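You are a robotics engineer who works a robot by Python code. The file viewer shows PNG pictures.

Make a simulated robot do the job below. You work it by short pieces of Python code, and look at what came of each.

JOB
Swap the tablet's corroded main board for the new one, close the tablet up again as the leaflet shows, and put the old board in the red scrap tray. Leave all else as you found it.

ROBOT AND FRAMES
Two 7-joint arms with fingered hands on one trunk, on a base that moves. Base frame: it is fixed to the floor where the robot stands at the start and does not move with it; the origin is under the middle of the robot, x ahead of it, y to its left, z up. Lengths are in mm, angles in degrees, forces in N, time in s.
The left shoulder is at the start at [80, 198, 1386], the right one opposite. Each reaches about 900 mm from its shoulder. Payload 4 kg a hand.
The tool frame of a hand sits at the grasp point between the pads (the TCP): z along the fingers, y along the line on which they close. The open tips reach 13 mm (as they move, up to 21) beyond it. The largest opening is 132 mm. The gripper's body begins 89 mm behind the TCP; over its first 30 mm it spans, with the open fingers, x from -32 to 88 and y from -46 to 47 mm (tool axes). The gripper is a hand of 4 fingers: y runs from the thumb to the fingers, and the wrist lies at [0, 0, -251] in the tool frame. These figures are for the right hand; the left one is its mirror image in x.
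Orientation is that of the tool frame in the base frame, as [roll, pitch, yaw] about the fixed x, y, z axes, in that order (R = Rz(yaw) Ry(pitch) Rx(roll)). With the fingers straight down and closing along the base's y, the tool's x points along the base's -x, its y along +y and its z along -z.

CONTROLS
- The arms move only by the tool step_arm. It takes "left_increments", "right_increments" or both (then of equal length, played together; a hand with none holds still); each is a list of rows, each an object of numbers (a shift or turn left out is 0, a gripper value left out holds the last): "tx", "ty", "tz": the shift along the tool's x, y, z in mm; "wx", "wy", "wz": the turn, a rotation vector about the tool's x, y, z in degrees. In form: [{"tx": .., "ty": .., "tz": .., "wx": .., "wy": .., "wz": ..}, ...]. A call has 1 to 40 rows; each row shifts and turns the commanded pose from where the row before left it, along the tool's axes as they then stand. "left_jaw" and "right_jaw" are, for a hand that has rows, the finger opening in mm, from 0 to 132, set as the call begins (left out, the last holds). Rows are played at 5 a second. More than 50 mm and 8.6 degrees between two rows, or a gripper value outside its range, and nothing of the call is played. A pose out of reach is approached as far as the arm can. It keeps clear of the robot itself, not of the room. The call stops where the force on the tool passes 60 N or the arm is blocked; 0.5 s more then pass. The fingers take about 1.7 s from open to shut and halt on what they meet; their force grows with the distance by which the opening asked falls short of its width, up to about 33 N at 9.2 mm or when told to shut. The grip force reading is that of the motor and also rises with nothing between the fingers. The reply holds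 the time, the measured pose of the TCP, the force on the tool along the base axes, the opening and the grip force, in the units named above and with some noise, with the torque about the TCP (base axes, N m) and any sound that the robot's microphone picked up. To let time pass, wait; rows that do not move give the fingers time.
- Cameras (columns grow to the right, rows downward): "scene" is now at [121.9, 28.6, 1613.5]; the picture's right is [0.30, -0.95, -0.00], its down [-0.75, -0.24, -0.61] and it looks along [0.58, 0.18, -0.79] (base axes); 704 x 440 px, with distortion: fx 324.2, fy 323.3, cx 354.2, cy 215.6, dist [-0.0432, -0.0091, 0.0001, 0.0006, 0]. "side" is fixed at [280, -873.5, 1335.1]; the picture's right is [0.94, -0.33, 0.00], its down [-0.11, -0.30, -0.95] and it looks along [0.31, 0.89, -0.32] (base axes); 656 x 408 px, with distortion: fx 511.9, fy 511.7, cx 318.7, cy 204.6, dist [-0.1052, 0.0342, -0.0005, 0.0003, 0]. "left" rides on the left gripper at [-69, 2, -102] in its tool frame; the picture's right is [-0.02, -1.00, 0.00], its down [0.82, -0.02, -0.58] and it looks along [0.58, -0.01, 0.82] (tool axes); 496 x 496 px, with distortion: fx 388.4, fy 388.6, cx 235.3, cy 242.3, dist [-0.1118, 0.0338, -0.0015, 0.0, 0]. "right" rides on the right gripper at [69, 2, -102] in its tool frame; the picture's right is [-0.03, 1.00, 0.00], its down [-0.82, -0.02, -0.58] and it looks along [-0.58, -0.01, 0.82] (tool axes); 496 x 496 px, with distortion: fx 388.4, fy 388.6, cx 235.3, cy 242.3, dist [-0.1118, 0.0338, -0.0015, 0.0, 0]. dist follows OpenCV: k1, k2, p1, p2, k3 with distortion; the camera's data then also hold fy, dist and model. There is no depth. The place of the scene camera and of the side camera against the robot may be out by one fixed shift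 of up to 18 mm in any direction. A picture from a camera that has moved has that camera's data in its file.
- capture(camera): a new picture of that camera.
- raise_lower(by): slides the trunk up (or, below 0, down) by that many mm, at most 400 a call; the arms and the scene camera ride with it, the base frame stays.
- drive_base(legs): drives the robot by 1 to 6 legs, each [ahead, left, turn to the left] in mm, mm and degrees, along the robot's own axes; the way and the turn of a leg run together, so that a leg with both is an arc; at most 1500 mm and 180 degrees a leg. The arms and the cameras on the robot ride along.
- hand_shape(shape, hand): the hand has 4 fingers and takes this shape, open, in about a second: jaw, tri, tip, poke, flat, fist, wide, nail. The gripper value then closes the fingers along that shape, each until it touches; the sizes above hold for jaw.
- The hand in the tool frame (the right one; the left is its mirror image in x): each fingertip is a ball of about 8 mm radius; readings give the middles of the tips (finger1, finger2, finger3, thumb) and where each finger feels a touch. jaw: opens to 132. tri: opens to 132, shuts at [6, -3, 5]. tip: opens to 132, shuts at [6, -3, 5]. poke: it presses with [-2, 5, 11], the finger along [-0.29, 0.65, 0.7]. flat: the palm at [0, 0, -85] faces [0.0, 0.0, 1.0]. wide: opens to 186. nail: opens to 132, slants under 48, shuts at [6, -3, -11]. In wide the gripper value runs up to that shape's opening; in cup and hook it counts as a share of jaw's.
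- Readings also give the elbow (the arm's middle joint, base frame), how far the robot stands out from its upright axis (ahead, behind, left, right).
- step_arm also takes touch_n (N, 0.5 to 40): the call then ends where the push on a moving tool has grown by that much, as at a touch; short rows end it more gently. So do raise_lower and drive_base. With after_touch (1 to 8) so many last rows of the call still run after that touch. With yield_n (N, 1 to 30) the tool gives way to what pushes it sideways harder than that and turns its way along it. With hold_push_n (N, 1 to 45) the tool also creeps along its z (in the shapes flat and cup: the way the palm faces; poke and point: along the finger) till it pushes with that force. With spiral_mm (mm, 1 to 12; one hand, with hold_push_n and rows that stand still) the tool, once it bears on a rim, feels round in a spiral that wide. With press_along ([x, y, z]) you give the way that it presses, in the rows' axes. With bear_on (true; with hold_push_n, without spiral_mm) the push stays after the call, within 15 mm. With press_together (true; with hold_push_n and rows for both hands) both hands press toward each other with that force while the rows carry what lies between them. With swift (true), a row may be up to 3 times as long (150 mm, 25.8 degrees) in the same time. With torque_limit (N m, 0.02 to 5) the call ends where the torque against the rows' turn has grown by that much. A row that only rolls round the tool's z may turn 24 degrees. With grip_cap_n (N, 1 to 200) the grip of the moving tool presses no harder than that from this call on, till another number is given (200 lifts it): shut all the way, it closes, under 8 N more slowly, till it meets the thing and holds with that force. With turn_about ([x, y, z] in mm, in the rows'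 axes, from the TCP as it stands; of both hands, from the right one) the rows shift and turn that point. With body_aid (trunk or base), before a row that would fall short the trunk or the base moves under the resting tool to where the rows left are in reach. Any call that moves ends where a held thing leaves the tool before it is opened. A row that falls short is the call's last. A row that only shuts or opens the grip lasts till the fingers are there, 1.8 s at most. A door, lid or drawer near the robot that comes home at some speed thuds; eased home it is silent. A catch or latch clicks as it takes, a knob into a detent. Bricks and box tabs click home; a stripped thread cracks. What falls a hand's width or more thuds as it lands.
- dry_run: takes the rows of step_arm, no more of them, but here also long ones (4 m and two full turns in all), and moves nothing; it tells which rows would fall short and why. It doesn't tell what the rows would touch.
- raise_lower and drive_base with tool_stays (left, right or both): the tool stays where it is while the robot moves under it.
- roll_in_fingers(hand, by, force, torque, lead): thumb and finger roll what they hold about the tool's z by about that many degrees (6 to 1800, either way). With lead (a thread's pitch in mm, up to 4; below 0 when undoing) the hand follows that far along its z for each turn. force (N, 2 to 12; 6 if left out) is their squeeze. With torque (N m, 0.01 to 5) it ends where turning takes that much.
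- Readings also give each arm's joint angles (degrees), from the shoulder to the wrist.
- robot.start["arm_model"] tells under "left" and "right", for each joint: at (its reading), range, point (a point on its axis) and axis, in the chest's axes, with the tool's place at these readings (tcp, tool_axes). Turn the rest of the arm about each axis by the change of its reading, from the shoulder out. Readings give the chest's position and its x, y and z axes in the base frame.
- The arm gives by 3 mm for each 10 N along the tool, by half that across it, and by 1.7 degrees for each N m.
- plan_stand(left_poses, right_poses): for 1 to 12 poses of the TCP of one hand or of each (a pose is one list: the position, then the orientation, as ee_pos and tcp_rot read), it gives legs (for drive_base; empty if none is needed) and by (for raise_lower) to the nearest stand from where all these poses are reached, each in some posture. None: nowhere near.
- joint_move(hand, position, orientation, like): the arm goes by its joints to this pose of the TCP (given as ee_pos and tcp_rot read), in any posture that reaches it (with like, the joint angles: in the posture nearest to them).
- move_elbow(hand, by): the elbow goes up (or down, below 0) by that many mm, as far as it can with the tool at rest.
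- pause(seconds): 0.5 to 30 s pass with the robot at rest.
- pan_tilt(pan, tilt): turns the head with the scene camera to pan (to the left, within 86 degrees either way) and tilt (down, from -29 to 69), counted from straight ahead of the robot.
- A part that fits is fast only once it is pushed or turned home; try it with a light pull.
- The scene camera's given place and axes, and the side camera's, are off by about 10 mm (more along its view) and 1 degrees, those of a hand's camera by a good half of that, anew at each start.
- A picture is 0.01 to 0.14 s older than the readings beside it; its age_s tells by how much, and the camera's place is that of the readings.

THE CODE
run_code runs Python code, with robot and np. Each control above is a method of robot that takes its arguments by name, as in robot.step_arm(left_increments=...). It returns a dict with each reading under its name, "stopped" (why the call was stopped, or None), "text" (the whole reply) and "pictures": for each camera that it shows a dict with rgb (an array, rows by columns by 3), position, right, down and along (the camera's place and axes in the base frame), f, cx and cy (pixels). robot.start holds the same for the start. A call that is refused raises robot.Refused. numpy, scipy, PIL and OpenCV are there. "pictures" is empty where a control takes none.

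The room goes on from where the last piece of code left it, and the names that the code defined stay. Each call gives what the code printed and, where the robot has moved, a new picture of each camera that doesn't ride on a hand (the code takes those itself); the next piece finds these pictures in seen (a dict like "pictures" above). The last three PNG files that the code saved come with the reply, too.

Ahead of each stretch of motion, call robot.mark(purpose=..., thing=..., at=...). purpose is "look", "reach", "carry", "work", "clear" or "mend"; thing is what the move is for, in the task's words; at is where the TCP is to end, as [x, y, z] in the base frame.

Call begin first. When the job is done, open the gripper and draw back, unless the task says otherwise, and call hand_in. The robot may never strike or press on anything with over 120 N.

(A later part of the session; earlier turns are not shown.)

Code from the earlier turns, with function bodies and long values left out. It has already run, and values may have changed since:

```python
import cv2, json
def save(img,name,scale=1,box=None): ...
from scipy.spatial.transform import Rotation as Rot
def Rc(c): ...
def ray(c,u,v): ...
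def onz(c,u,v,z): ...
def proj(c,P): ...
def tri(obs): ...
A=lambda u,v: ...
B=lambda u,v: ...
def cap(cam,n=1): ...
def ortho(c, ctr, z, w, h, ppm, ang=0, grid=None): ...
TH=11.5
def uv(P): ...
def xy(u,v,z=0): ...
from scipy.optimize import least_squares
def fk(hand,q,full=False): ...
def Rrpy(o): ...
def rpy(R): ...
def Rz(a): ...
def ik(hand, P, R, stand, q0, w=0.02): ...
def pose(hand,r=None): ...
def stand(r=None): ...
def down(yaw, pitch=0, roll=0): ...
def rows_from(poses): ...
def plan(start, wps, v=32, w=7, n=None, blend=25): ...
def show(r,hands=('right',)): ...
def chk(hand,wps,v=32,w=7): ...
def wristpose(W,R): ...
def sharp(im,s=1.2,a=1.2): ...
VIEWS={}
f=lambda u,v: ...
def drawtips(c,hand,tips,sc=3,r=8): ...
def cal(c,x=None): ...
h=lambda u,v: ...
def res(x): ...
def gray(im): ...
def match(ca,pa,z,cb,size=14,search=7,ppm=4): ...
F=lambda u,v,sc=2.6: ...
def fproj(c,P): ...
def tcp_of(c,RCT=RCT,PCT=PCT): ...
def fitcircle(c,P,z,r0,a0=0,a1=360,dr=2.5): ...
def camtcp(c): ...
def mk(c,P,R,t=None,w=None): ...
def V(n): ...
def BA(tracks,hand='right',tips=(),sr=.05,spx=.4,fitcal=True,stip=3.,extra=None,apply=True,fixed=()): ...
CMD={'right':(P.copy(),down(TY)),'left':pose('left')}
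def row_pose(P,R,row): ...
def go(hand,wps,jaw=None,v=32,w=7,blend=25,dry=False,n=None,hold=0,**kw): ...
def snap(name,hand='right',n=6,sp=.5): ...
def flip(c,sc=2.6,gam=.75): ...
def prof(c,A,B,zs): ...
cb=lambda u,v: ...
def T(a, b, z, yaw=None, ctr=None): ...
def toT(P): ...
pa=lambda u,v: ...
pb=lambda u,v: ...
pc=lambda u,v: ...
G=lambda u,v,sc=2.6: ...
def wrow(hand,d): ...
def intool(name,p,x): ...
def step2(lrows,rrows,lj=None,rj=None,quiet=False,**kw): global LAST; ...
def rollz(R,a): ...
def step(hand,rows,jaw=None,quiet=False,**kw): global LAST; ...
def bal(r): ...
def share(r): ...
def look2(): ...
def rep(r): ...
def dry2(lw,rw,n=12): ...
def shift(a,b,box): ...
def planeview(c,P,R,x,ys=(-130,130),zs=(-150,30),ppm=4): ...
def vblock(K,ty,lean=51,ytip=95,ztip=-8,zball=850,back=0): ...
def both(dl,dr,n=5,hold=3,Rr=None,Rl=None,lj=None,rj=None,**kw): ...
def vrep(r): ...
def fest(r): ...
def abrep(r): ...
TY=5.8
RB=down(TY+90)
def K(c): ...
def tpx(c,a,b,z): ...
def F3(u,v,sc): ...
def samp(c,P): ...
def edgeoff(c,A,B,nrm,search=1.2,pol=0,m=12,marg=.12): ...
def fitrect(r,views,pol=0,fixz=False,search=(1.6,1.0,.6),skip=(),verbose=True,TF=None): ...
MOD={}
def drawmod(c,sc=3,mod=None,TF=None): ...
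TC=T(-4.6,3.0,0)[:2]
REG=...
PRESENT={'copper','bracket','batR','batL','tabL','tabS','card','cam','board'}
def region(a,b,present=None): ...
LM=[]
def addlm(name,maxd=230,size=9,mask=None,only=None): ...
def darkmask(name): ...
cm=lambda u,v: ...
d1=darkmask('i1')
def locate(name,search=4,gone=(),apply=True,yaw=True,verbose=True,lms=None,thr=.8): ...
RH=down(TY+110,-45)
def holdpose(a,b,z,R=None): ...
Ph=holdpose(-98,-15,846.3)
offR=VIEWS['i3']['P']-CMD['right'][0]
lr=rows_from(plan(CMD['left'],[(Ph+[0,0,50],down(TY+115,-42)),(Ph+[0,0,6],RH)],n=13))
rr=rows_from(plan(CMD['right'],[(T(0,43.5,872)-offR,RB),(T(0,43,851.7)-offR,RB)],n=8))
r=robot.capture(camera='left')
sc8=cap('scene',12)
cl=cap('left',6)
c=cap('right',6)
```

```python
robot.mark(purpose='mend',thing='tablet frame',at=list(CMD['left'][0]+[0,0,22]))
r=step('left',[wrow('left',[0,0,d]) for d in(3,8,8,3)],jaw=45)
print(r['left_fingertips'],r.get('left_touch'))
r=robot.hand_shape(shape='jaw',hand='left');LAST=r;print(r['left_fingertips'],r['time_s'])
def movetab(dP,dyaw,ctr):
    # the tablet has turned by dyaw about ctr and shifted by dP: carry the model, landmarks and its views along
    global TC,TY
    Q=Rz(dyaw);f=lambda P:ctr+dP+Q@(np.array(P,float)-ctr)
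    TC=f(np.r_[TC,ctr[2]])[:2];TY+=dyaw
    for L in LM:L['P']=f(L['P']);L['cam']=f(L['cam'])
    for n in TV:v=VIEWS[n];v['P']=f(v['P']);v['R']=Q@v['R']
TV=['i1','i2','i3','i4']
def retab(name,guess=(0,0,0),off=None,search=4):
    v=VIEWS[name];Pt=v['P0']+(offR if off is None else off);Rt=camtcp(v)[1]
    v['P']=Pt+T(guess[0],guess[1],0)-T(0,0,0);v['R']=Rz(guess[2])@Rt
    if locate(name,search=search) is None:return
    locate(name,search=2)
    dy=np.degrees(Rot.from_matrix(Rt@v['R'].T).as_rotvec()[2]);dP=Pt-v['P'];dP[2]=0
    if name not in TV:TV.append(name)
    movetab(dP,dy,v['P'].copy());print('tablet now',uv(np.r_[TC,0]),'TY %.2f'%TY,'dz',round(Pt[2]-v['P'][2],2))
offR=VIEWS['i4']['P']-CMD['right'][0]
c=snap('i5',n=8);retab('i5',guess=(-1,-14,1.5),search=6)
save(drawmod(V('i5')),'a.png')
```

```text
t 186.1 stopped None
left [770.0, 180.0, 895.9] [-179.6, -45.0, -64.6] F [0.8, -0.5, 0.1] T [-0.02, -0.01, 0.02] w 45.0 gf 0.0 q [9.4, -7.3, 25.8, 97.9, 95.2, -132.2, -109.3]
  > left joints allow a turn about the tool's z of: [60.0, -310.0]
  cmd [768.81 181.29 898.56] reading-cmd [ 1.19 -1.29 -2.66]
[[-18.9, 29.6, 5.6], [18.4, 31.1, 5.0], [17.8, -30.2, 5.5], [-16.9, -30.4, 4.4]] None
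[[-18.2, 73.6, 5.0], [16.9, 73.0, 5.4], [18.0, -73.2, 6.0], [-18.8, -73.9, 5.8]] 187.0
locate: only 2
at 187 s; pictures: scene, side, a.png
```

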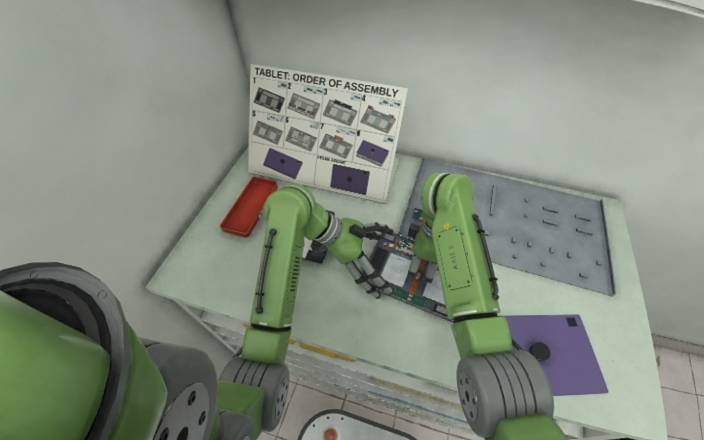

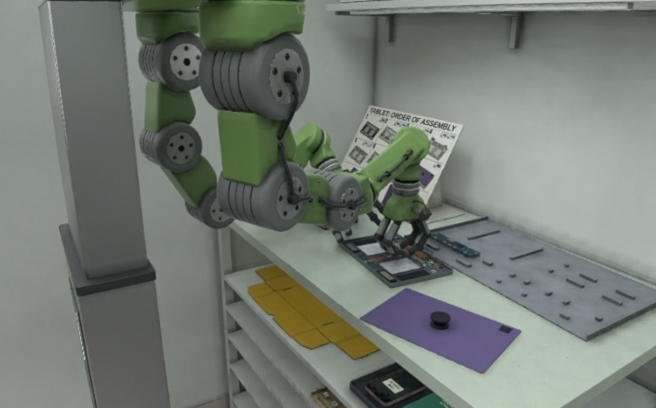

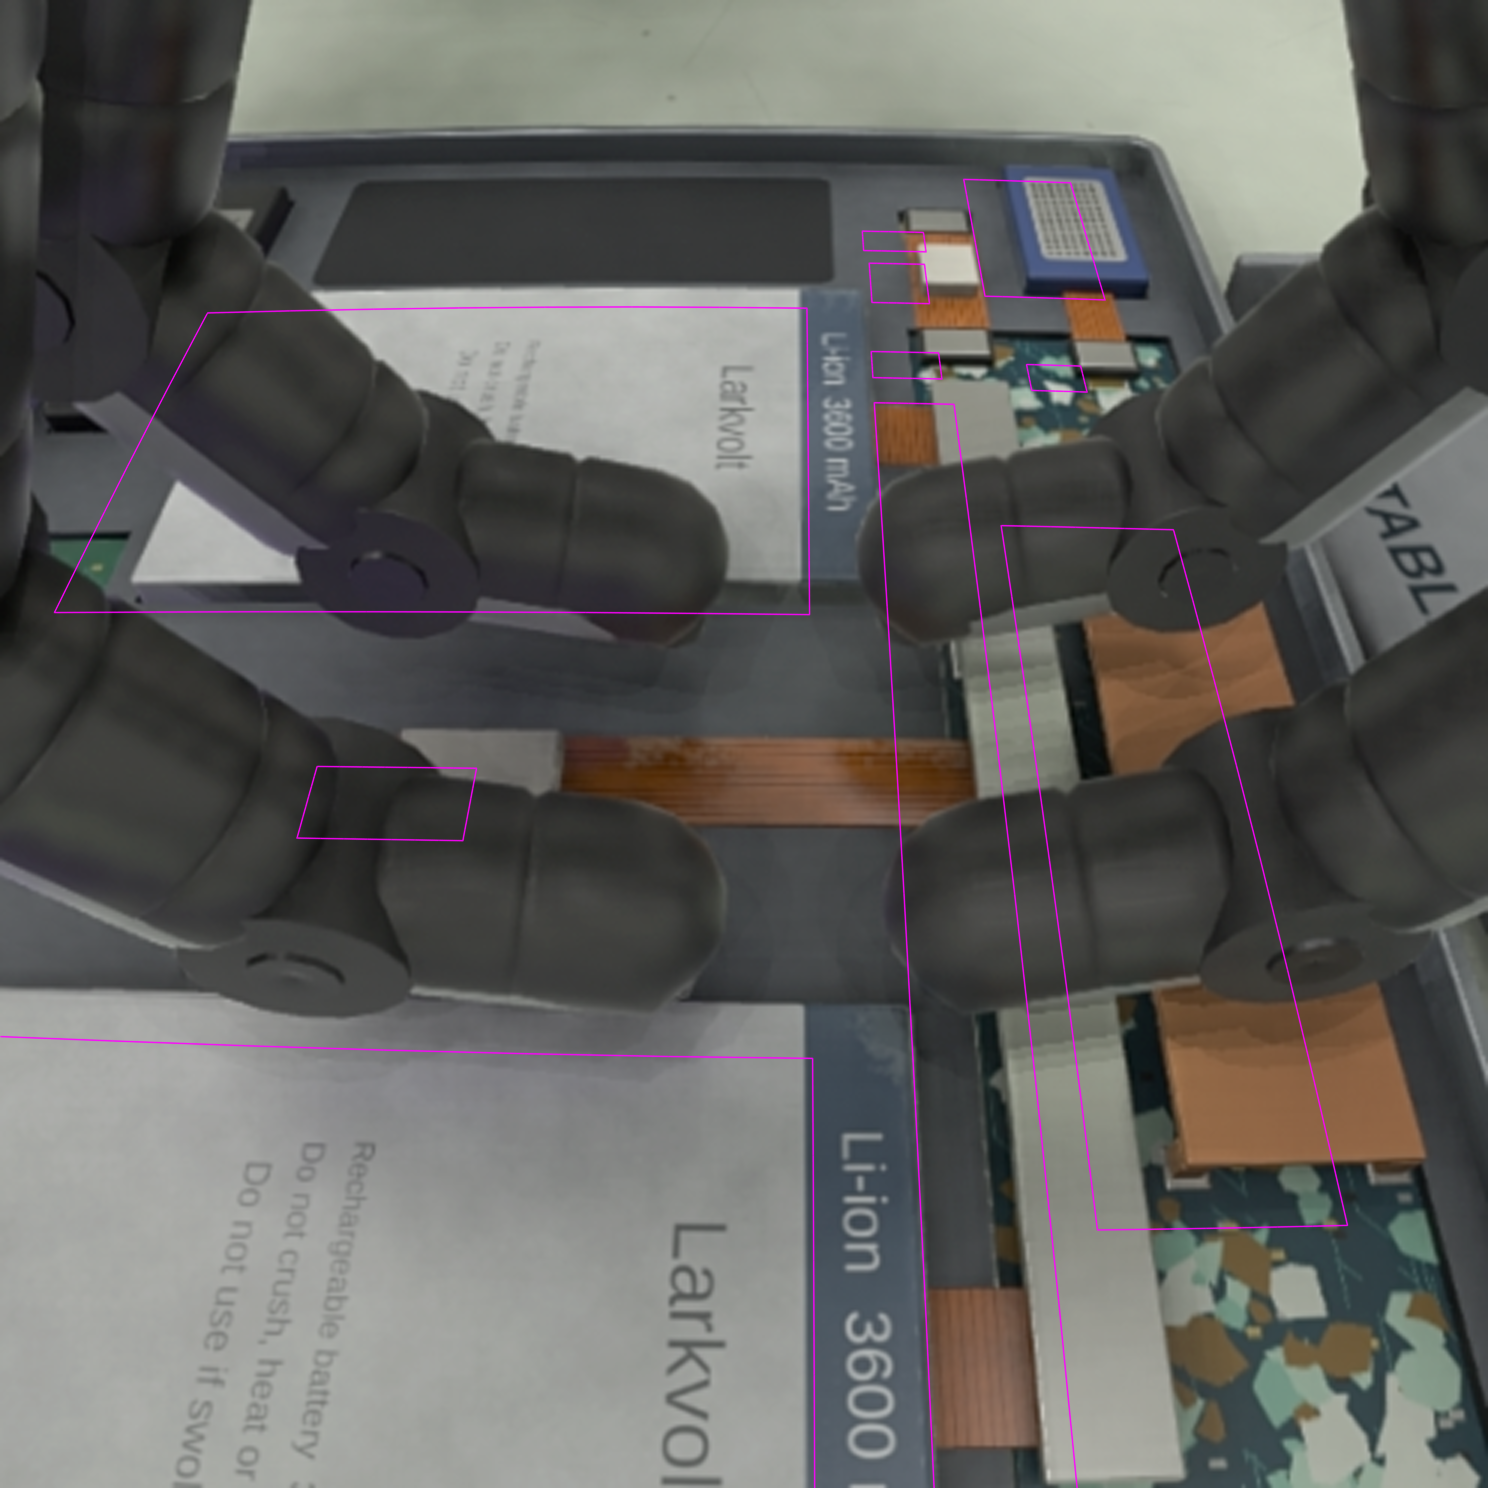

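```python
retab('i5',guess=(3,-20.5,1.5),search=4)
save(drawmod(V('i5')),'a.png',.8)
addlm('i5',mask=darkmask('i5'));addlm('i4',mask=darkmask('i4'))
```

```text
locate i5 n 54 inl 35 med 0.64 TCP(T) [  3.77  21.72 850.65] vis-cmd [-22.27  -4.16  -0.42] dyaw 1.27 sd [0.05 0.05 0.09 0.04]
locate i5 n 54 inl 36 med 0.62 TCP(T) [  3.77  21.72 850.65] vis-cmd [-22.26  -4.16  -0.42] dyaw 1.27 sd [0.05 0.05 0.09 0.04]
tablet now [814.51 -63.69   0.  ] TY 4.53 dz 0.29
i5 116 landmarks
i4 94 landmarks
at 187 s; pictures: a.png
```

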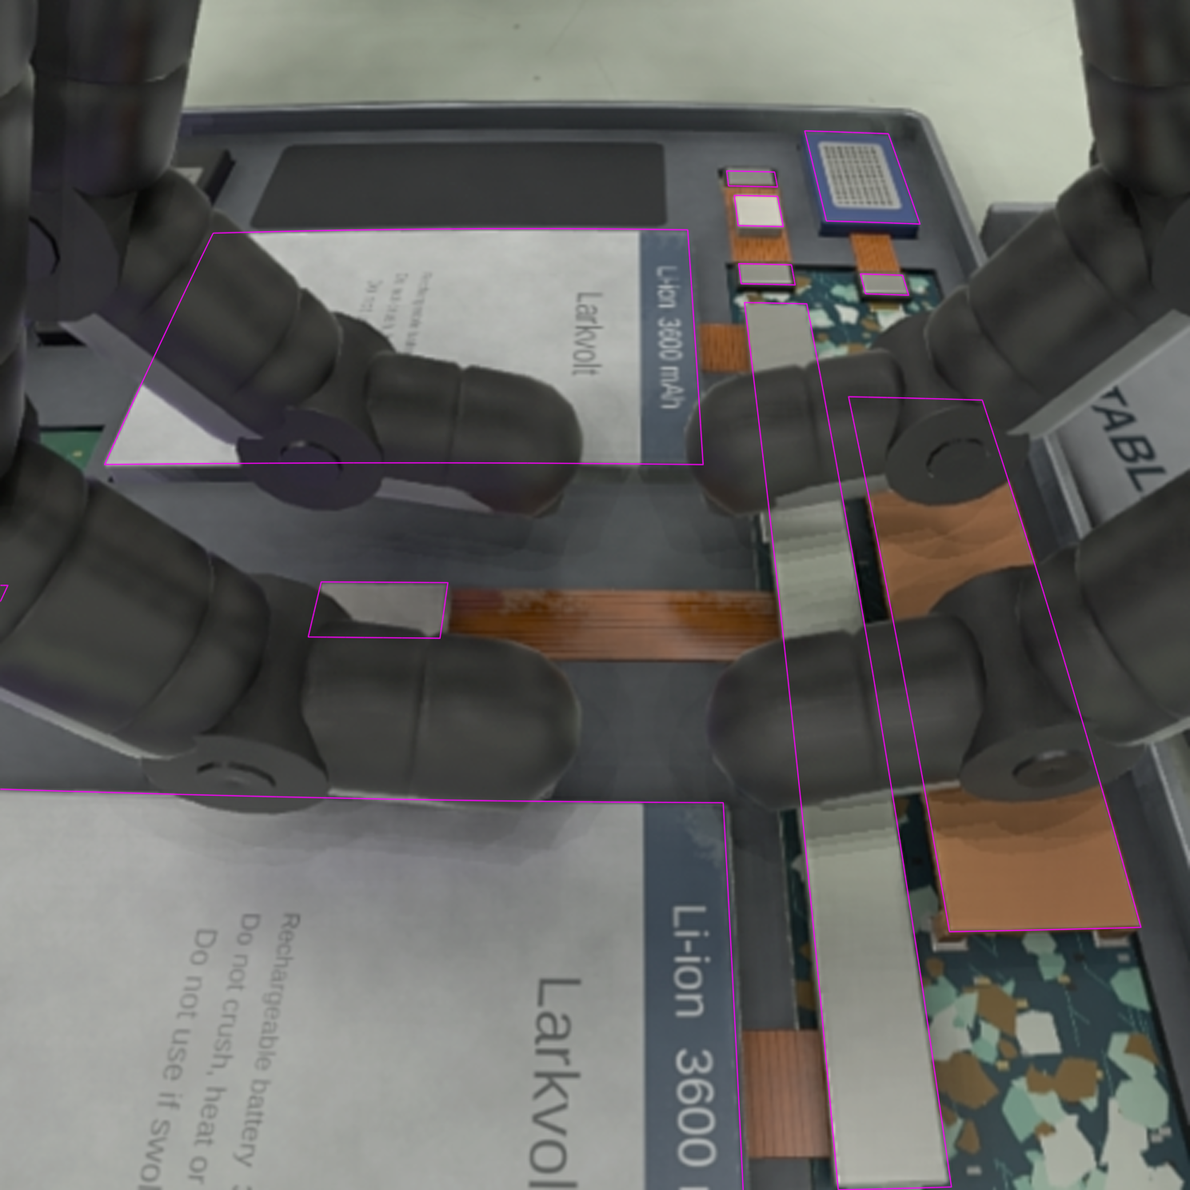

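```python
RB=down(TY+90);RH=down(TY+108,-45)
Ph=holdpose(-99.5,-12,846.3)
robot.mark(purpose='reach',thing='steel bracket',at=list(T(0,42.7,849)))
lr=rows_from(plan(CMD['left'],[(Ph+[0,0,20],RH)],n=8))
rr=rows_from(plan(CMD['right'],[(T(0,42.7,849.7)-offR,RB)],n=6))
r=step2(lr,rr,lj=28,rj=8.8)
print(r['right_fingertips'],r['left_fingertips'])
c=snap('i6',n=6);locate('i6');save(drawmod(V('i6')),'a.png')
cl=snap('l14','left',n=6);save(sharp(flip(cl,2.8)[::-1,::-1]),'c.png')
```

```text
t 189.2 stopped None
left [795.6, 188.8, 892.1] [-179.2, -43.9, -67.4] F [-0.2, -1.4, 5.3] T [0.68, 0.28, 0.12] w 30.0 gf 11.0 q [8.7, -0.6, 24.2, 90.8, 94.5, -132.7, -112.2]
right [853.0, 102.8, 849.9] [-179.9, -0.2, -85.5] F [0.1, 0.2, 0.1] T [-0.02, -0.01, 0.02] w 8.4 gf 0.0 q [-22.4, 10.4, 50.7, 41.3, 133.9, 128.1, -16.7]
  > left joints allow a turn about the tool's z of: [60.0, -310.0]
  > right joints allow a turn about the tool's z of: [200.0, -160.0]
  cmd [794.56 189.72 890.56] [854.5  101.6  849.83]
[[17.8, 12.1, -11.9], [-17.3, 12.1, -10.8], [-17.4, -11.8, -10.9], [17.9, -12.1, -10.6]] [[-17.8, 18.3, 4.4], [18.7, 18.5, 4.6], [18.2, -18.9, 4.7], [-18.3, -25.4, 5.2]]
locate i6 n 211 inl 138 med 0.60 TCP(T) [  0.32  42.79 849.46] vis-cmd [-0.97  1.43 -0.37] dyaw -0.12 sd [0.02 0.02 0.03 0.02]
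at 189 s; pictures: scene, side, a.png, c.png
```

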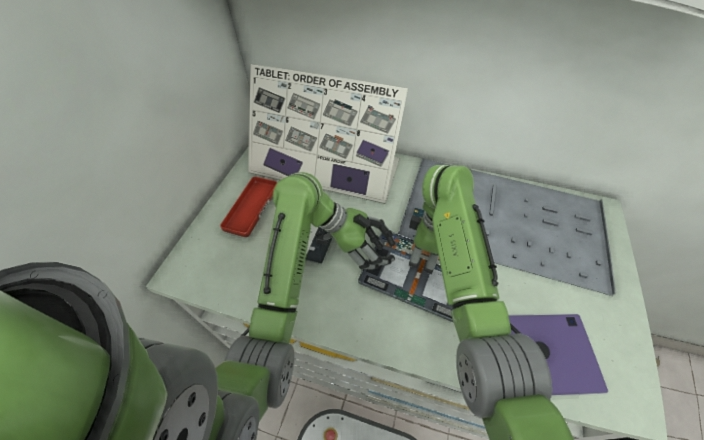

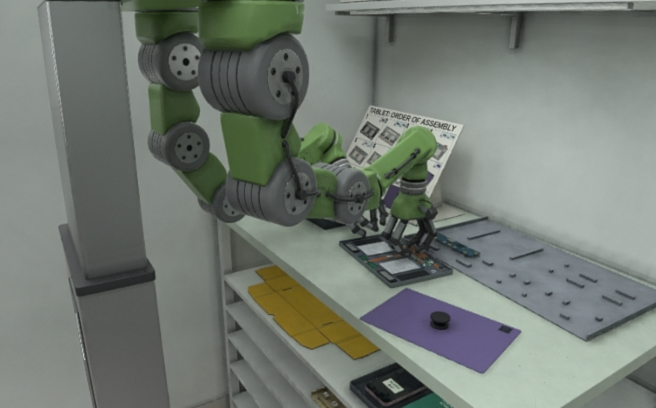

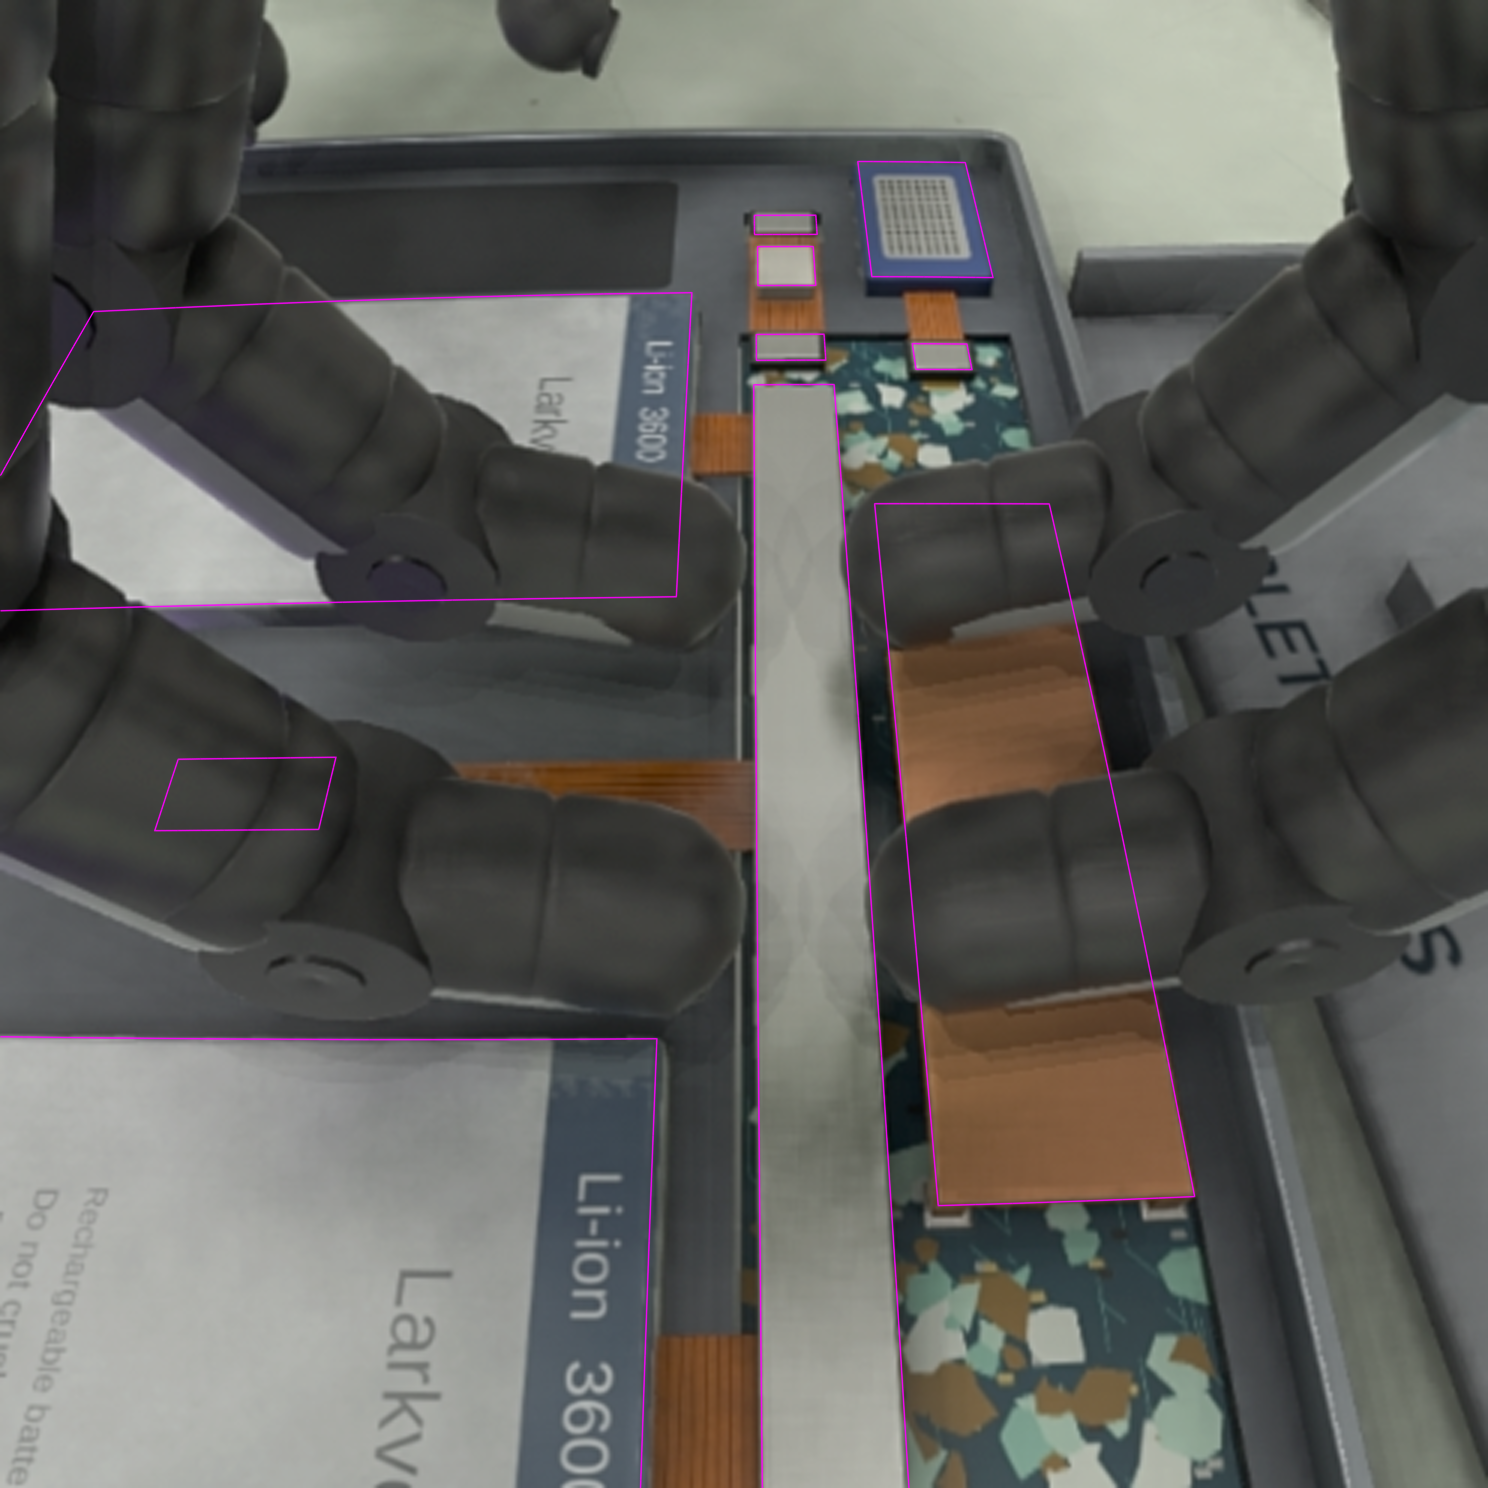

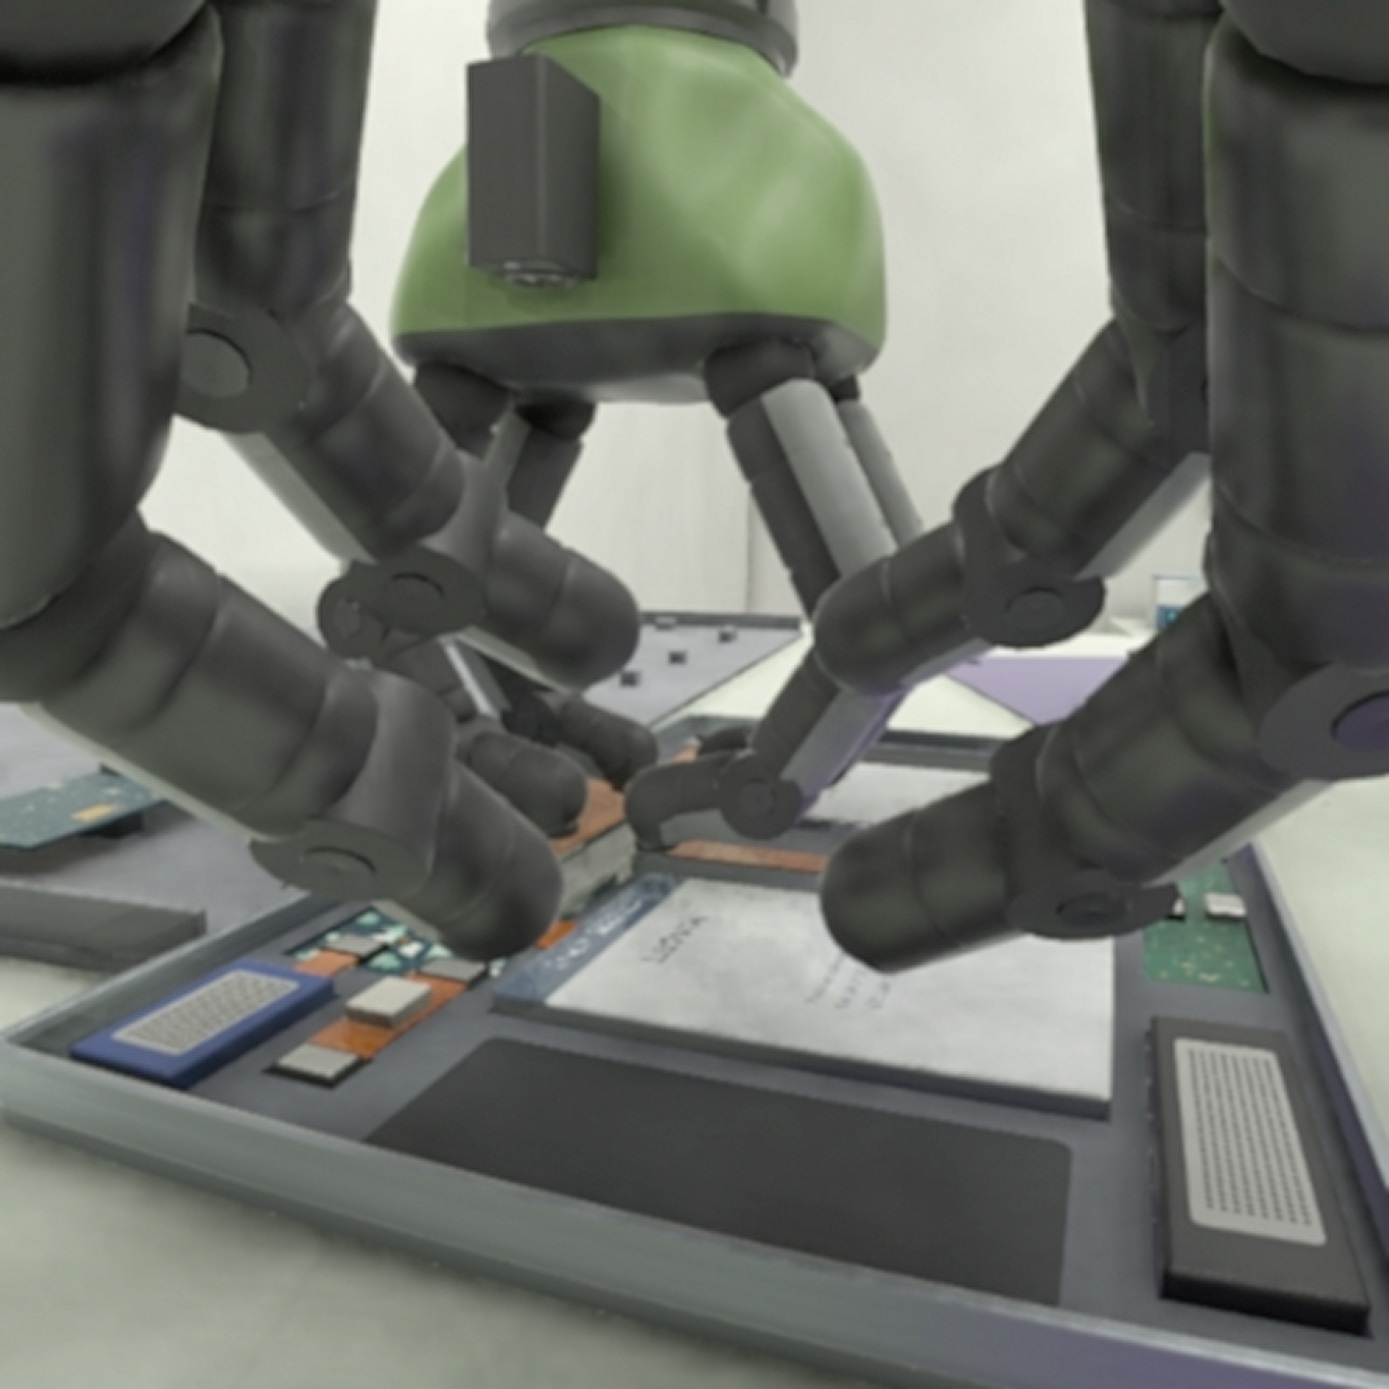

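```python
RH=down(TH+133,-43)
Ph=holdpose(-99.5,-14,846.3)
robot.mark(purpose='mend',thing='tablet frame',at=list(Ph+[0,0,10]))
Pl,Rl=CMD['left']
wps=[(Pl+[0,0,11],Rl),(Ph+[0,0,29],down(TH+122,-44)),(Ph+[0,0,10],RH)]
print(go('left',wps,dry=True))
r=go('left',wps,jaw=4,blend=6,hold=2)
print(r['left_fingertips'])
sc8=cap('scene',8);save(ortho(sc8,xy(820,100),880,500,400,2.4,ang=TH,grid=50),'b.png')
cl=snap('l15','left',n=6);save(sharp(flip(cl,2.4)[::-1,::-1]),'c.png')
```

```text
7 rows: every row is in reach
True
t 191.2 stopped None
left [799.8, 191.4, 879.6] [-179.6, -43.1, -36.0] F [0.2, 1.0, 0.7] T [0.02, 0.0, 0.0] w 4.4 gf 0.0 q [3.1, -13.8, 22.0, 107.8, 63.8, -103.3, -101.7]
  > left_mean force: [-0.04, 0.1, -0.72]
  > right_mean force: [0.63, -0.26, 0.04]
  > left joints allow a turn about the tool's z of: [70.0, -280.0]
  cmd [796.98 192.39 880.23] reading-cmd [ 2.82 -0.99 -0.63]
[[-18.8, 10.3, 4.9], [18.0, 9.6, 4.9], [17.9, -9.8, 5.0], [-18.1, -9.8, 5.7]]
at 191 s; pictures: scene, side, b.png, c.png
```

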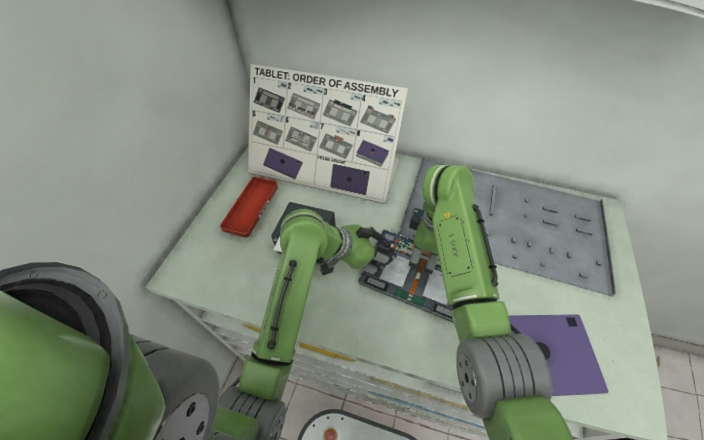

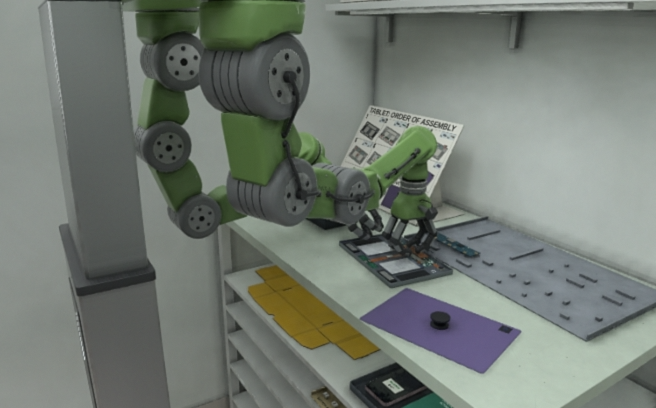

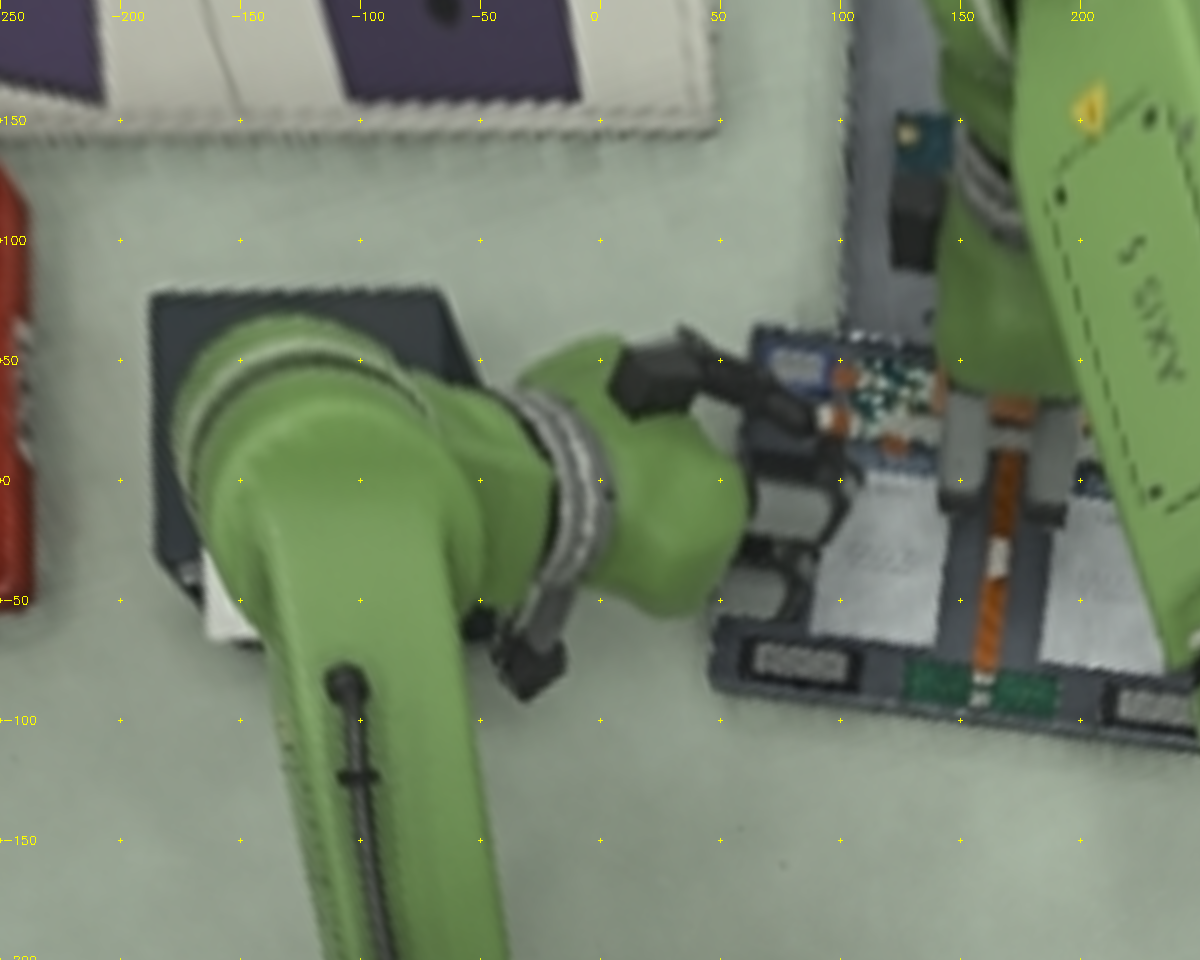

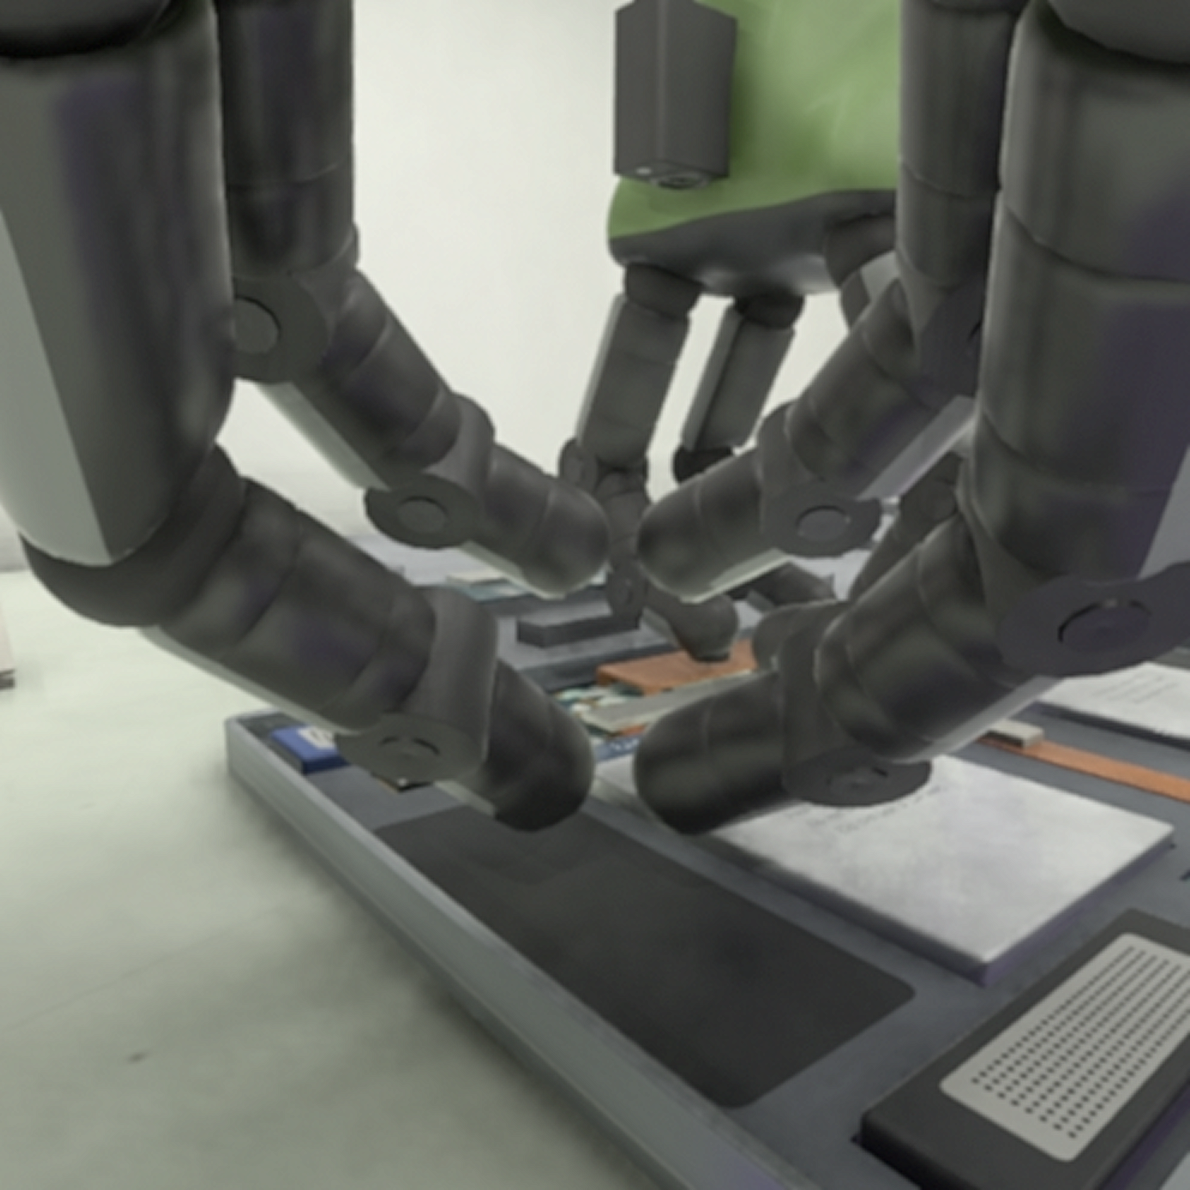

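```python
aT=T(1,0,0)-T(0,0,0);bT=T(0,1,0)-T(0,0,0)
robot.mark(purpose='work',thing='tablet frame',at=list(Ph-aT*2))
r=go('left',[(Ph-aT*2+[0,0,1],RH),(Ph-aT*2+[0,0,-8],RH)],n=6,blend=1,hold=2)
robot.mark(purpose='reach',thing='steel bracket',at=list(T(0,42.7,846)))
r=step('right',[{'tz':0.}]*4,hold_push_n=3)
print(r['text'][:60],r['right_fingertips'])
c=snap('i7',n=6);locate('i7');save(drawmod(V('i7')),'a.png',1.5,(450,400,1200,1250))
cl=snap('l16','left',n=6);save(sharp(flip(cl,2.4)[::-1,::-1]),'c.png')
```

```text
t 193.3 stopped None
left [797.3, 193.1, 871.1] [-179.3, -43.8, -35.8] F [-2.7, -0.8, 20.1] T [0.03, 0.15, 0.04] w 3.0 gf 0.1 q [3.6, -13.7, 20.8, 106.9, 63.3, -100.8, -104.2]
  > left_mean force: [-2.49, -1.37, 20.32]
  > left_touch: [[-22.5, 8.2, 13.8], -, -, [-23.0, -11.7, 14.6]]
  > right_mean force: [0.11, 0.1, -0.14]
  > left joints allow a turn about the tool's z of: [60.0, -290.0]
  cmd [796.82 194.39 862.23] reading-cmd [ 0.48 -1.29  8.87]
t 194.4 stopped None
right [850.1, 102.4, 845.4] [-179.8, -0.2, -85.5] F [-0.1, -1.1, 0.5] T [-0.01, -0.03, 0.02] w 8.5 gf 0.1 q [-22.4, 10.5, 49.9, 41.4, 134.4, 127.3, -16.1]
  > left_mean force: [-1.98, -1.23, 20.09]
  > left_touch: [[-23.5, 7.5, 13.2], -, -, [-23.7, -12.0, 13.8]]
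  > right_mean force: [-0.01, -0.17, 0.12]
  > right_touch: [-, -, [-17.5, -12.6, -3.1], -]
  > right joints allow a turn about the tool's z of: [200.0, -160.0]
  cmd [850.95 103.01 845.55] reading-cmd [-0.85 -0.61 -0.15]
time_s: 194.4
left_ee_pos: [797.6, 192.9, 871.2]
left_tcp_ro [[17.8, 12.1, -11.9], [-17.3, 12.1, -10.8], [-17.4, -11.8, -10.9], [17.9, -12.1, -10.6]]
locate i7 n 210 inl 135 med 0.57 TCP(T) [  0.6   41.65 845.79] vis-cmd [ 1.47 -0.35  0.23] dyaw -0.08 sd [0.01 0.02 0.03 0.02]
at 194 s; pictures: scene, side, a.png, c.png
```

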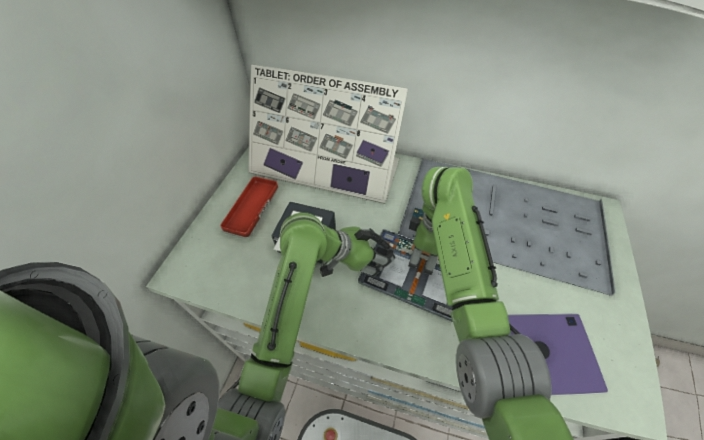

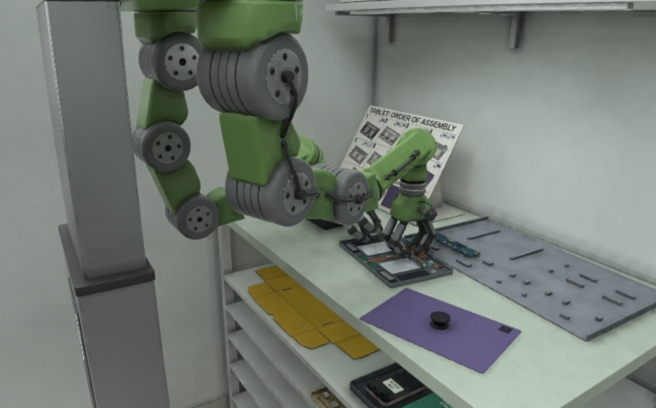

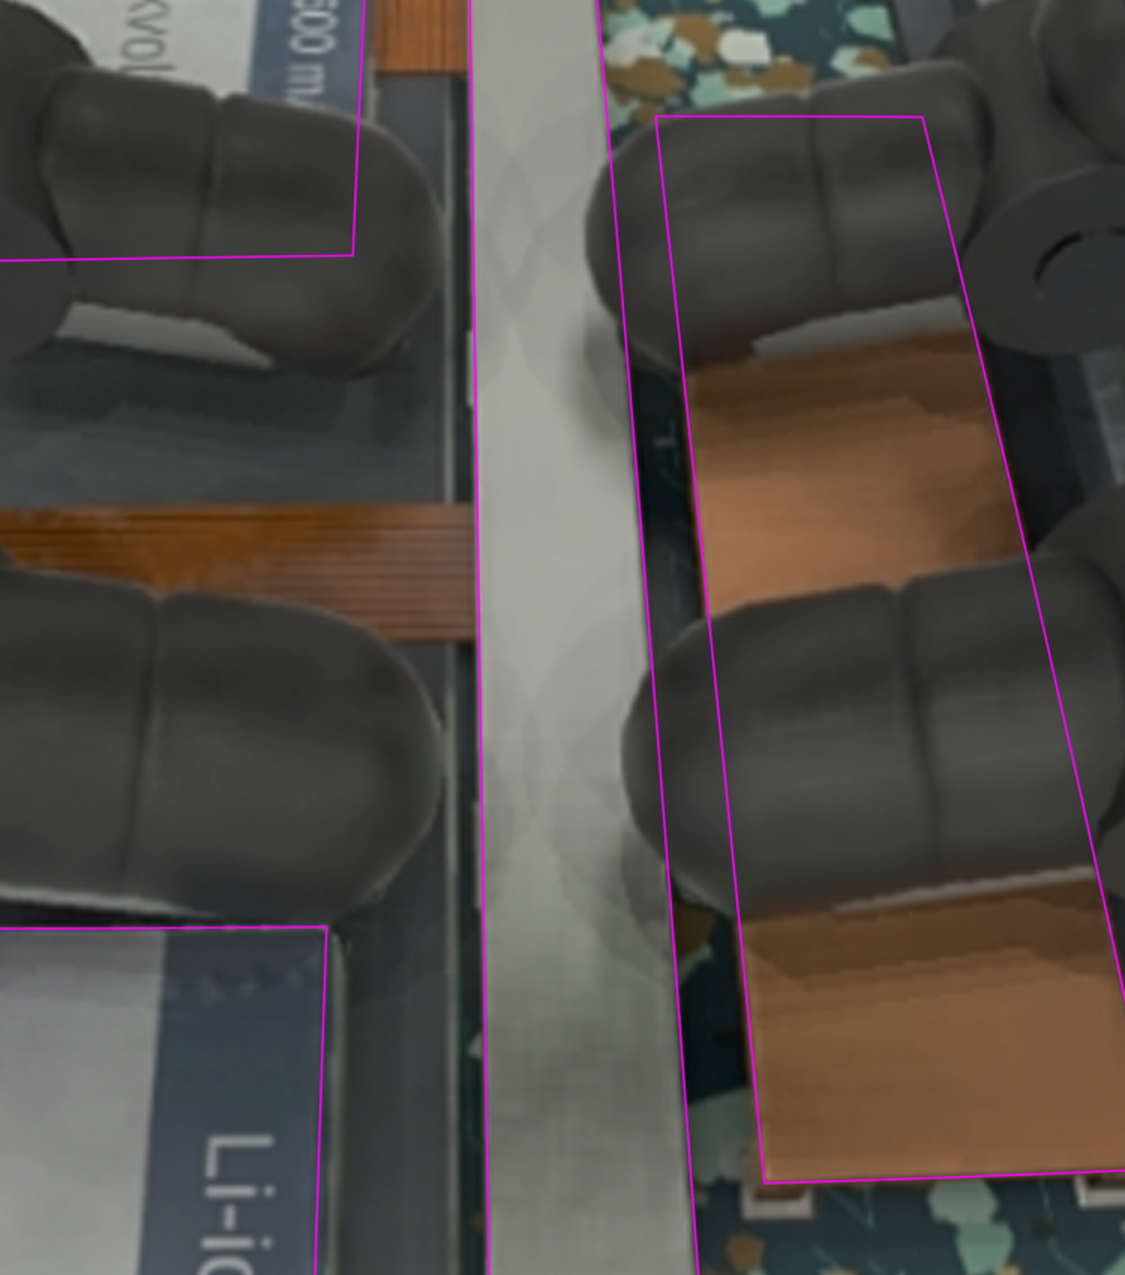

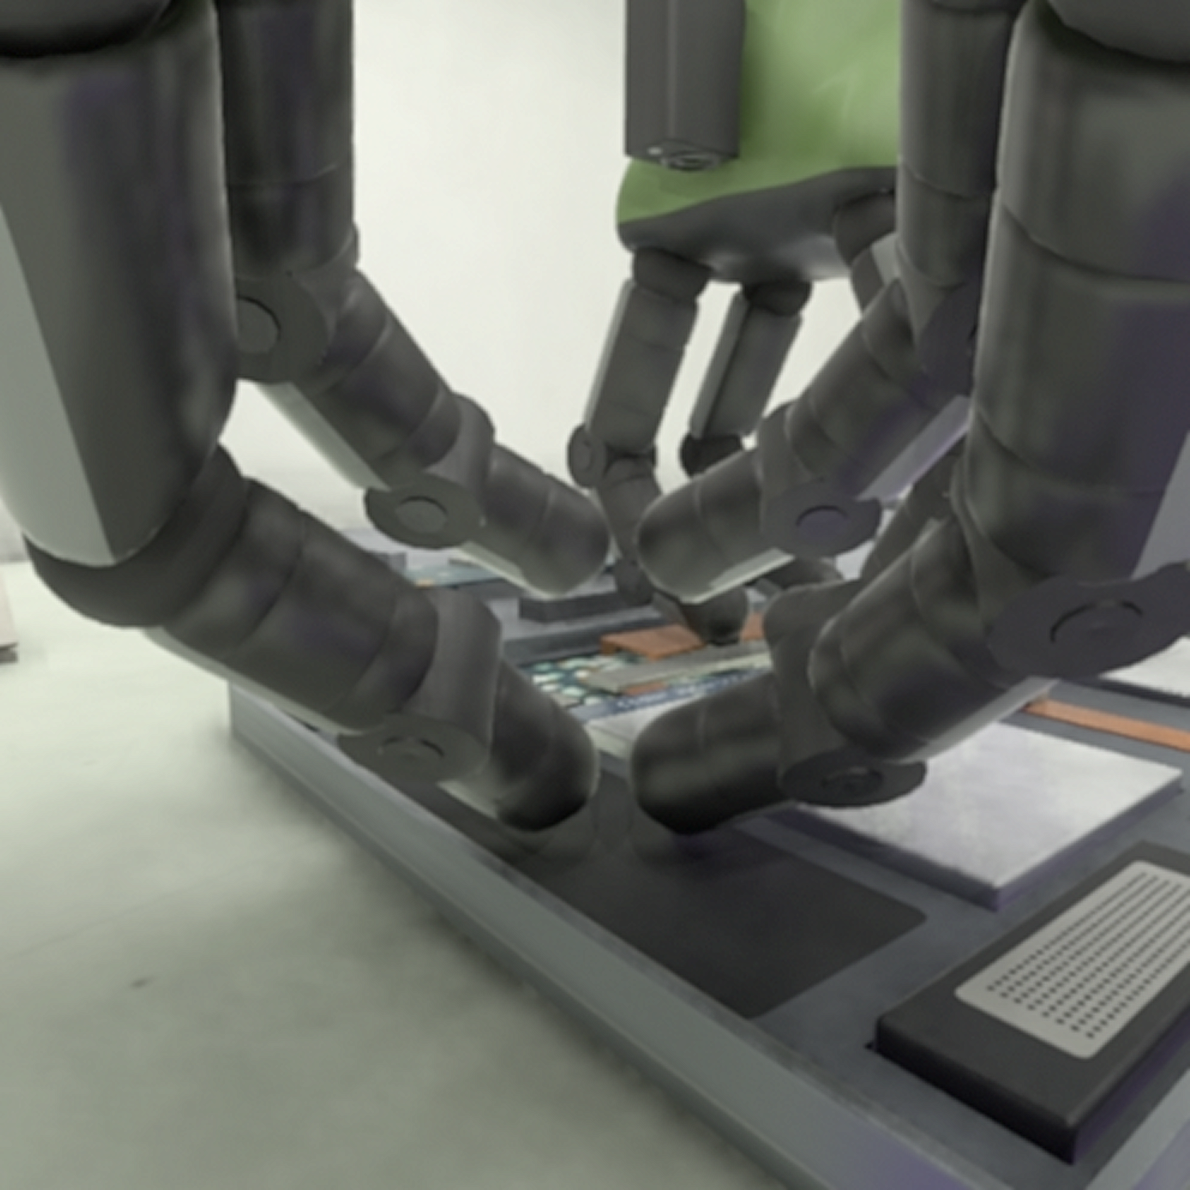

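```python
r=step('right',[wrow('right',bT*1.1+aT*-0.5),{'tz':0.},wrow('right',[0,0,-1.5]),wrow('right',[0,0,-1.3])]+[{'tz':0.}]*2)
print(r['right_fingertips'],r['right_ft_torque'])
c=snap('i8',n=6);locate('i8');save(drawmod(V('i8')),'a.png',1.5,(450,400,1200,1250))
cl=snap('l17','left',n=8);save(sharp(cl['rgb'][::-1,::-1]),'c.png',9,(215,220,355,310))
```

```text
t 195.7 stopped None
right [852.6, 103.5, 844.8] [-179.7, -0.2, -85.4] F [-0.9, -1.4, 5.8] T [-0.03, -0.07, 0.04] w 9.3 gf 0.0 q [-22.4, 10.9, 49.3, 41.4, 134.7, 126.7, -15.7]
  > left_mean force: [-0.95, -1.32, 19.15]
  > left_touch: [[-23.4, 7.9, 14.2], -, -, [-22.2, -12.1, 14.4]]
  > right_mean force: [-0.04, -0.55, 4.91]
  > right_touch: [-, -, [-18.2, -11.0, -3.6], [17.9, -11.6, -4.1]]
  > right joints allow a turn about the tool's z of: [190.0, -160.0]
  cmd [852.01 103.59 842.75] reading-cmd [ 0.59 -0.09  2.05]
[[17.8, 12.1, -11.9], [-17.3, 12.1, -10.8], [-17.6, -11.7, -11.8], [17.7, -12.8, -12.0]] [-0.03, -0.07, 0.04]
locate i8 n 207 inl 140 med 0.58 TCP(T) [  0.15  43.12 844.5 ] vis-cmd [ 1.85 -0.36  1.74] dyaw -0.09 sd [0.01 0.02 0.03 0.02]
at 196 s; pictures: scene, side, a.png, c.png
```

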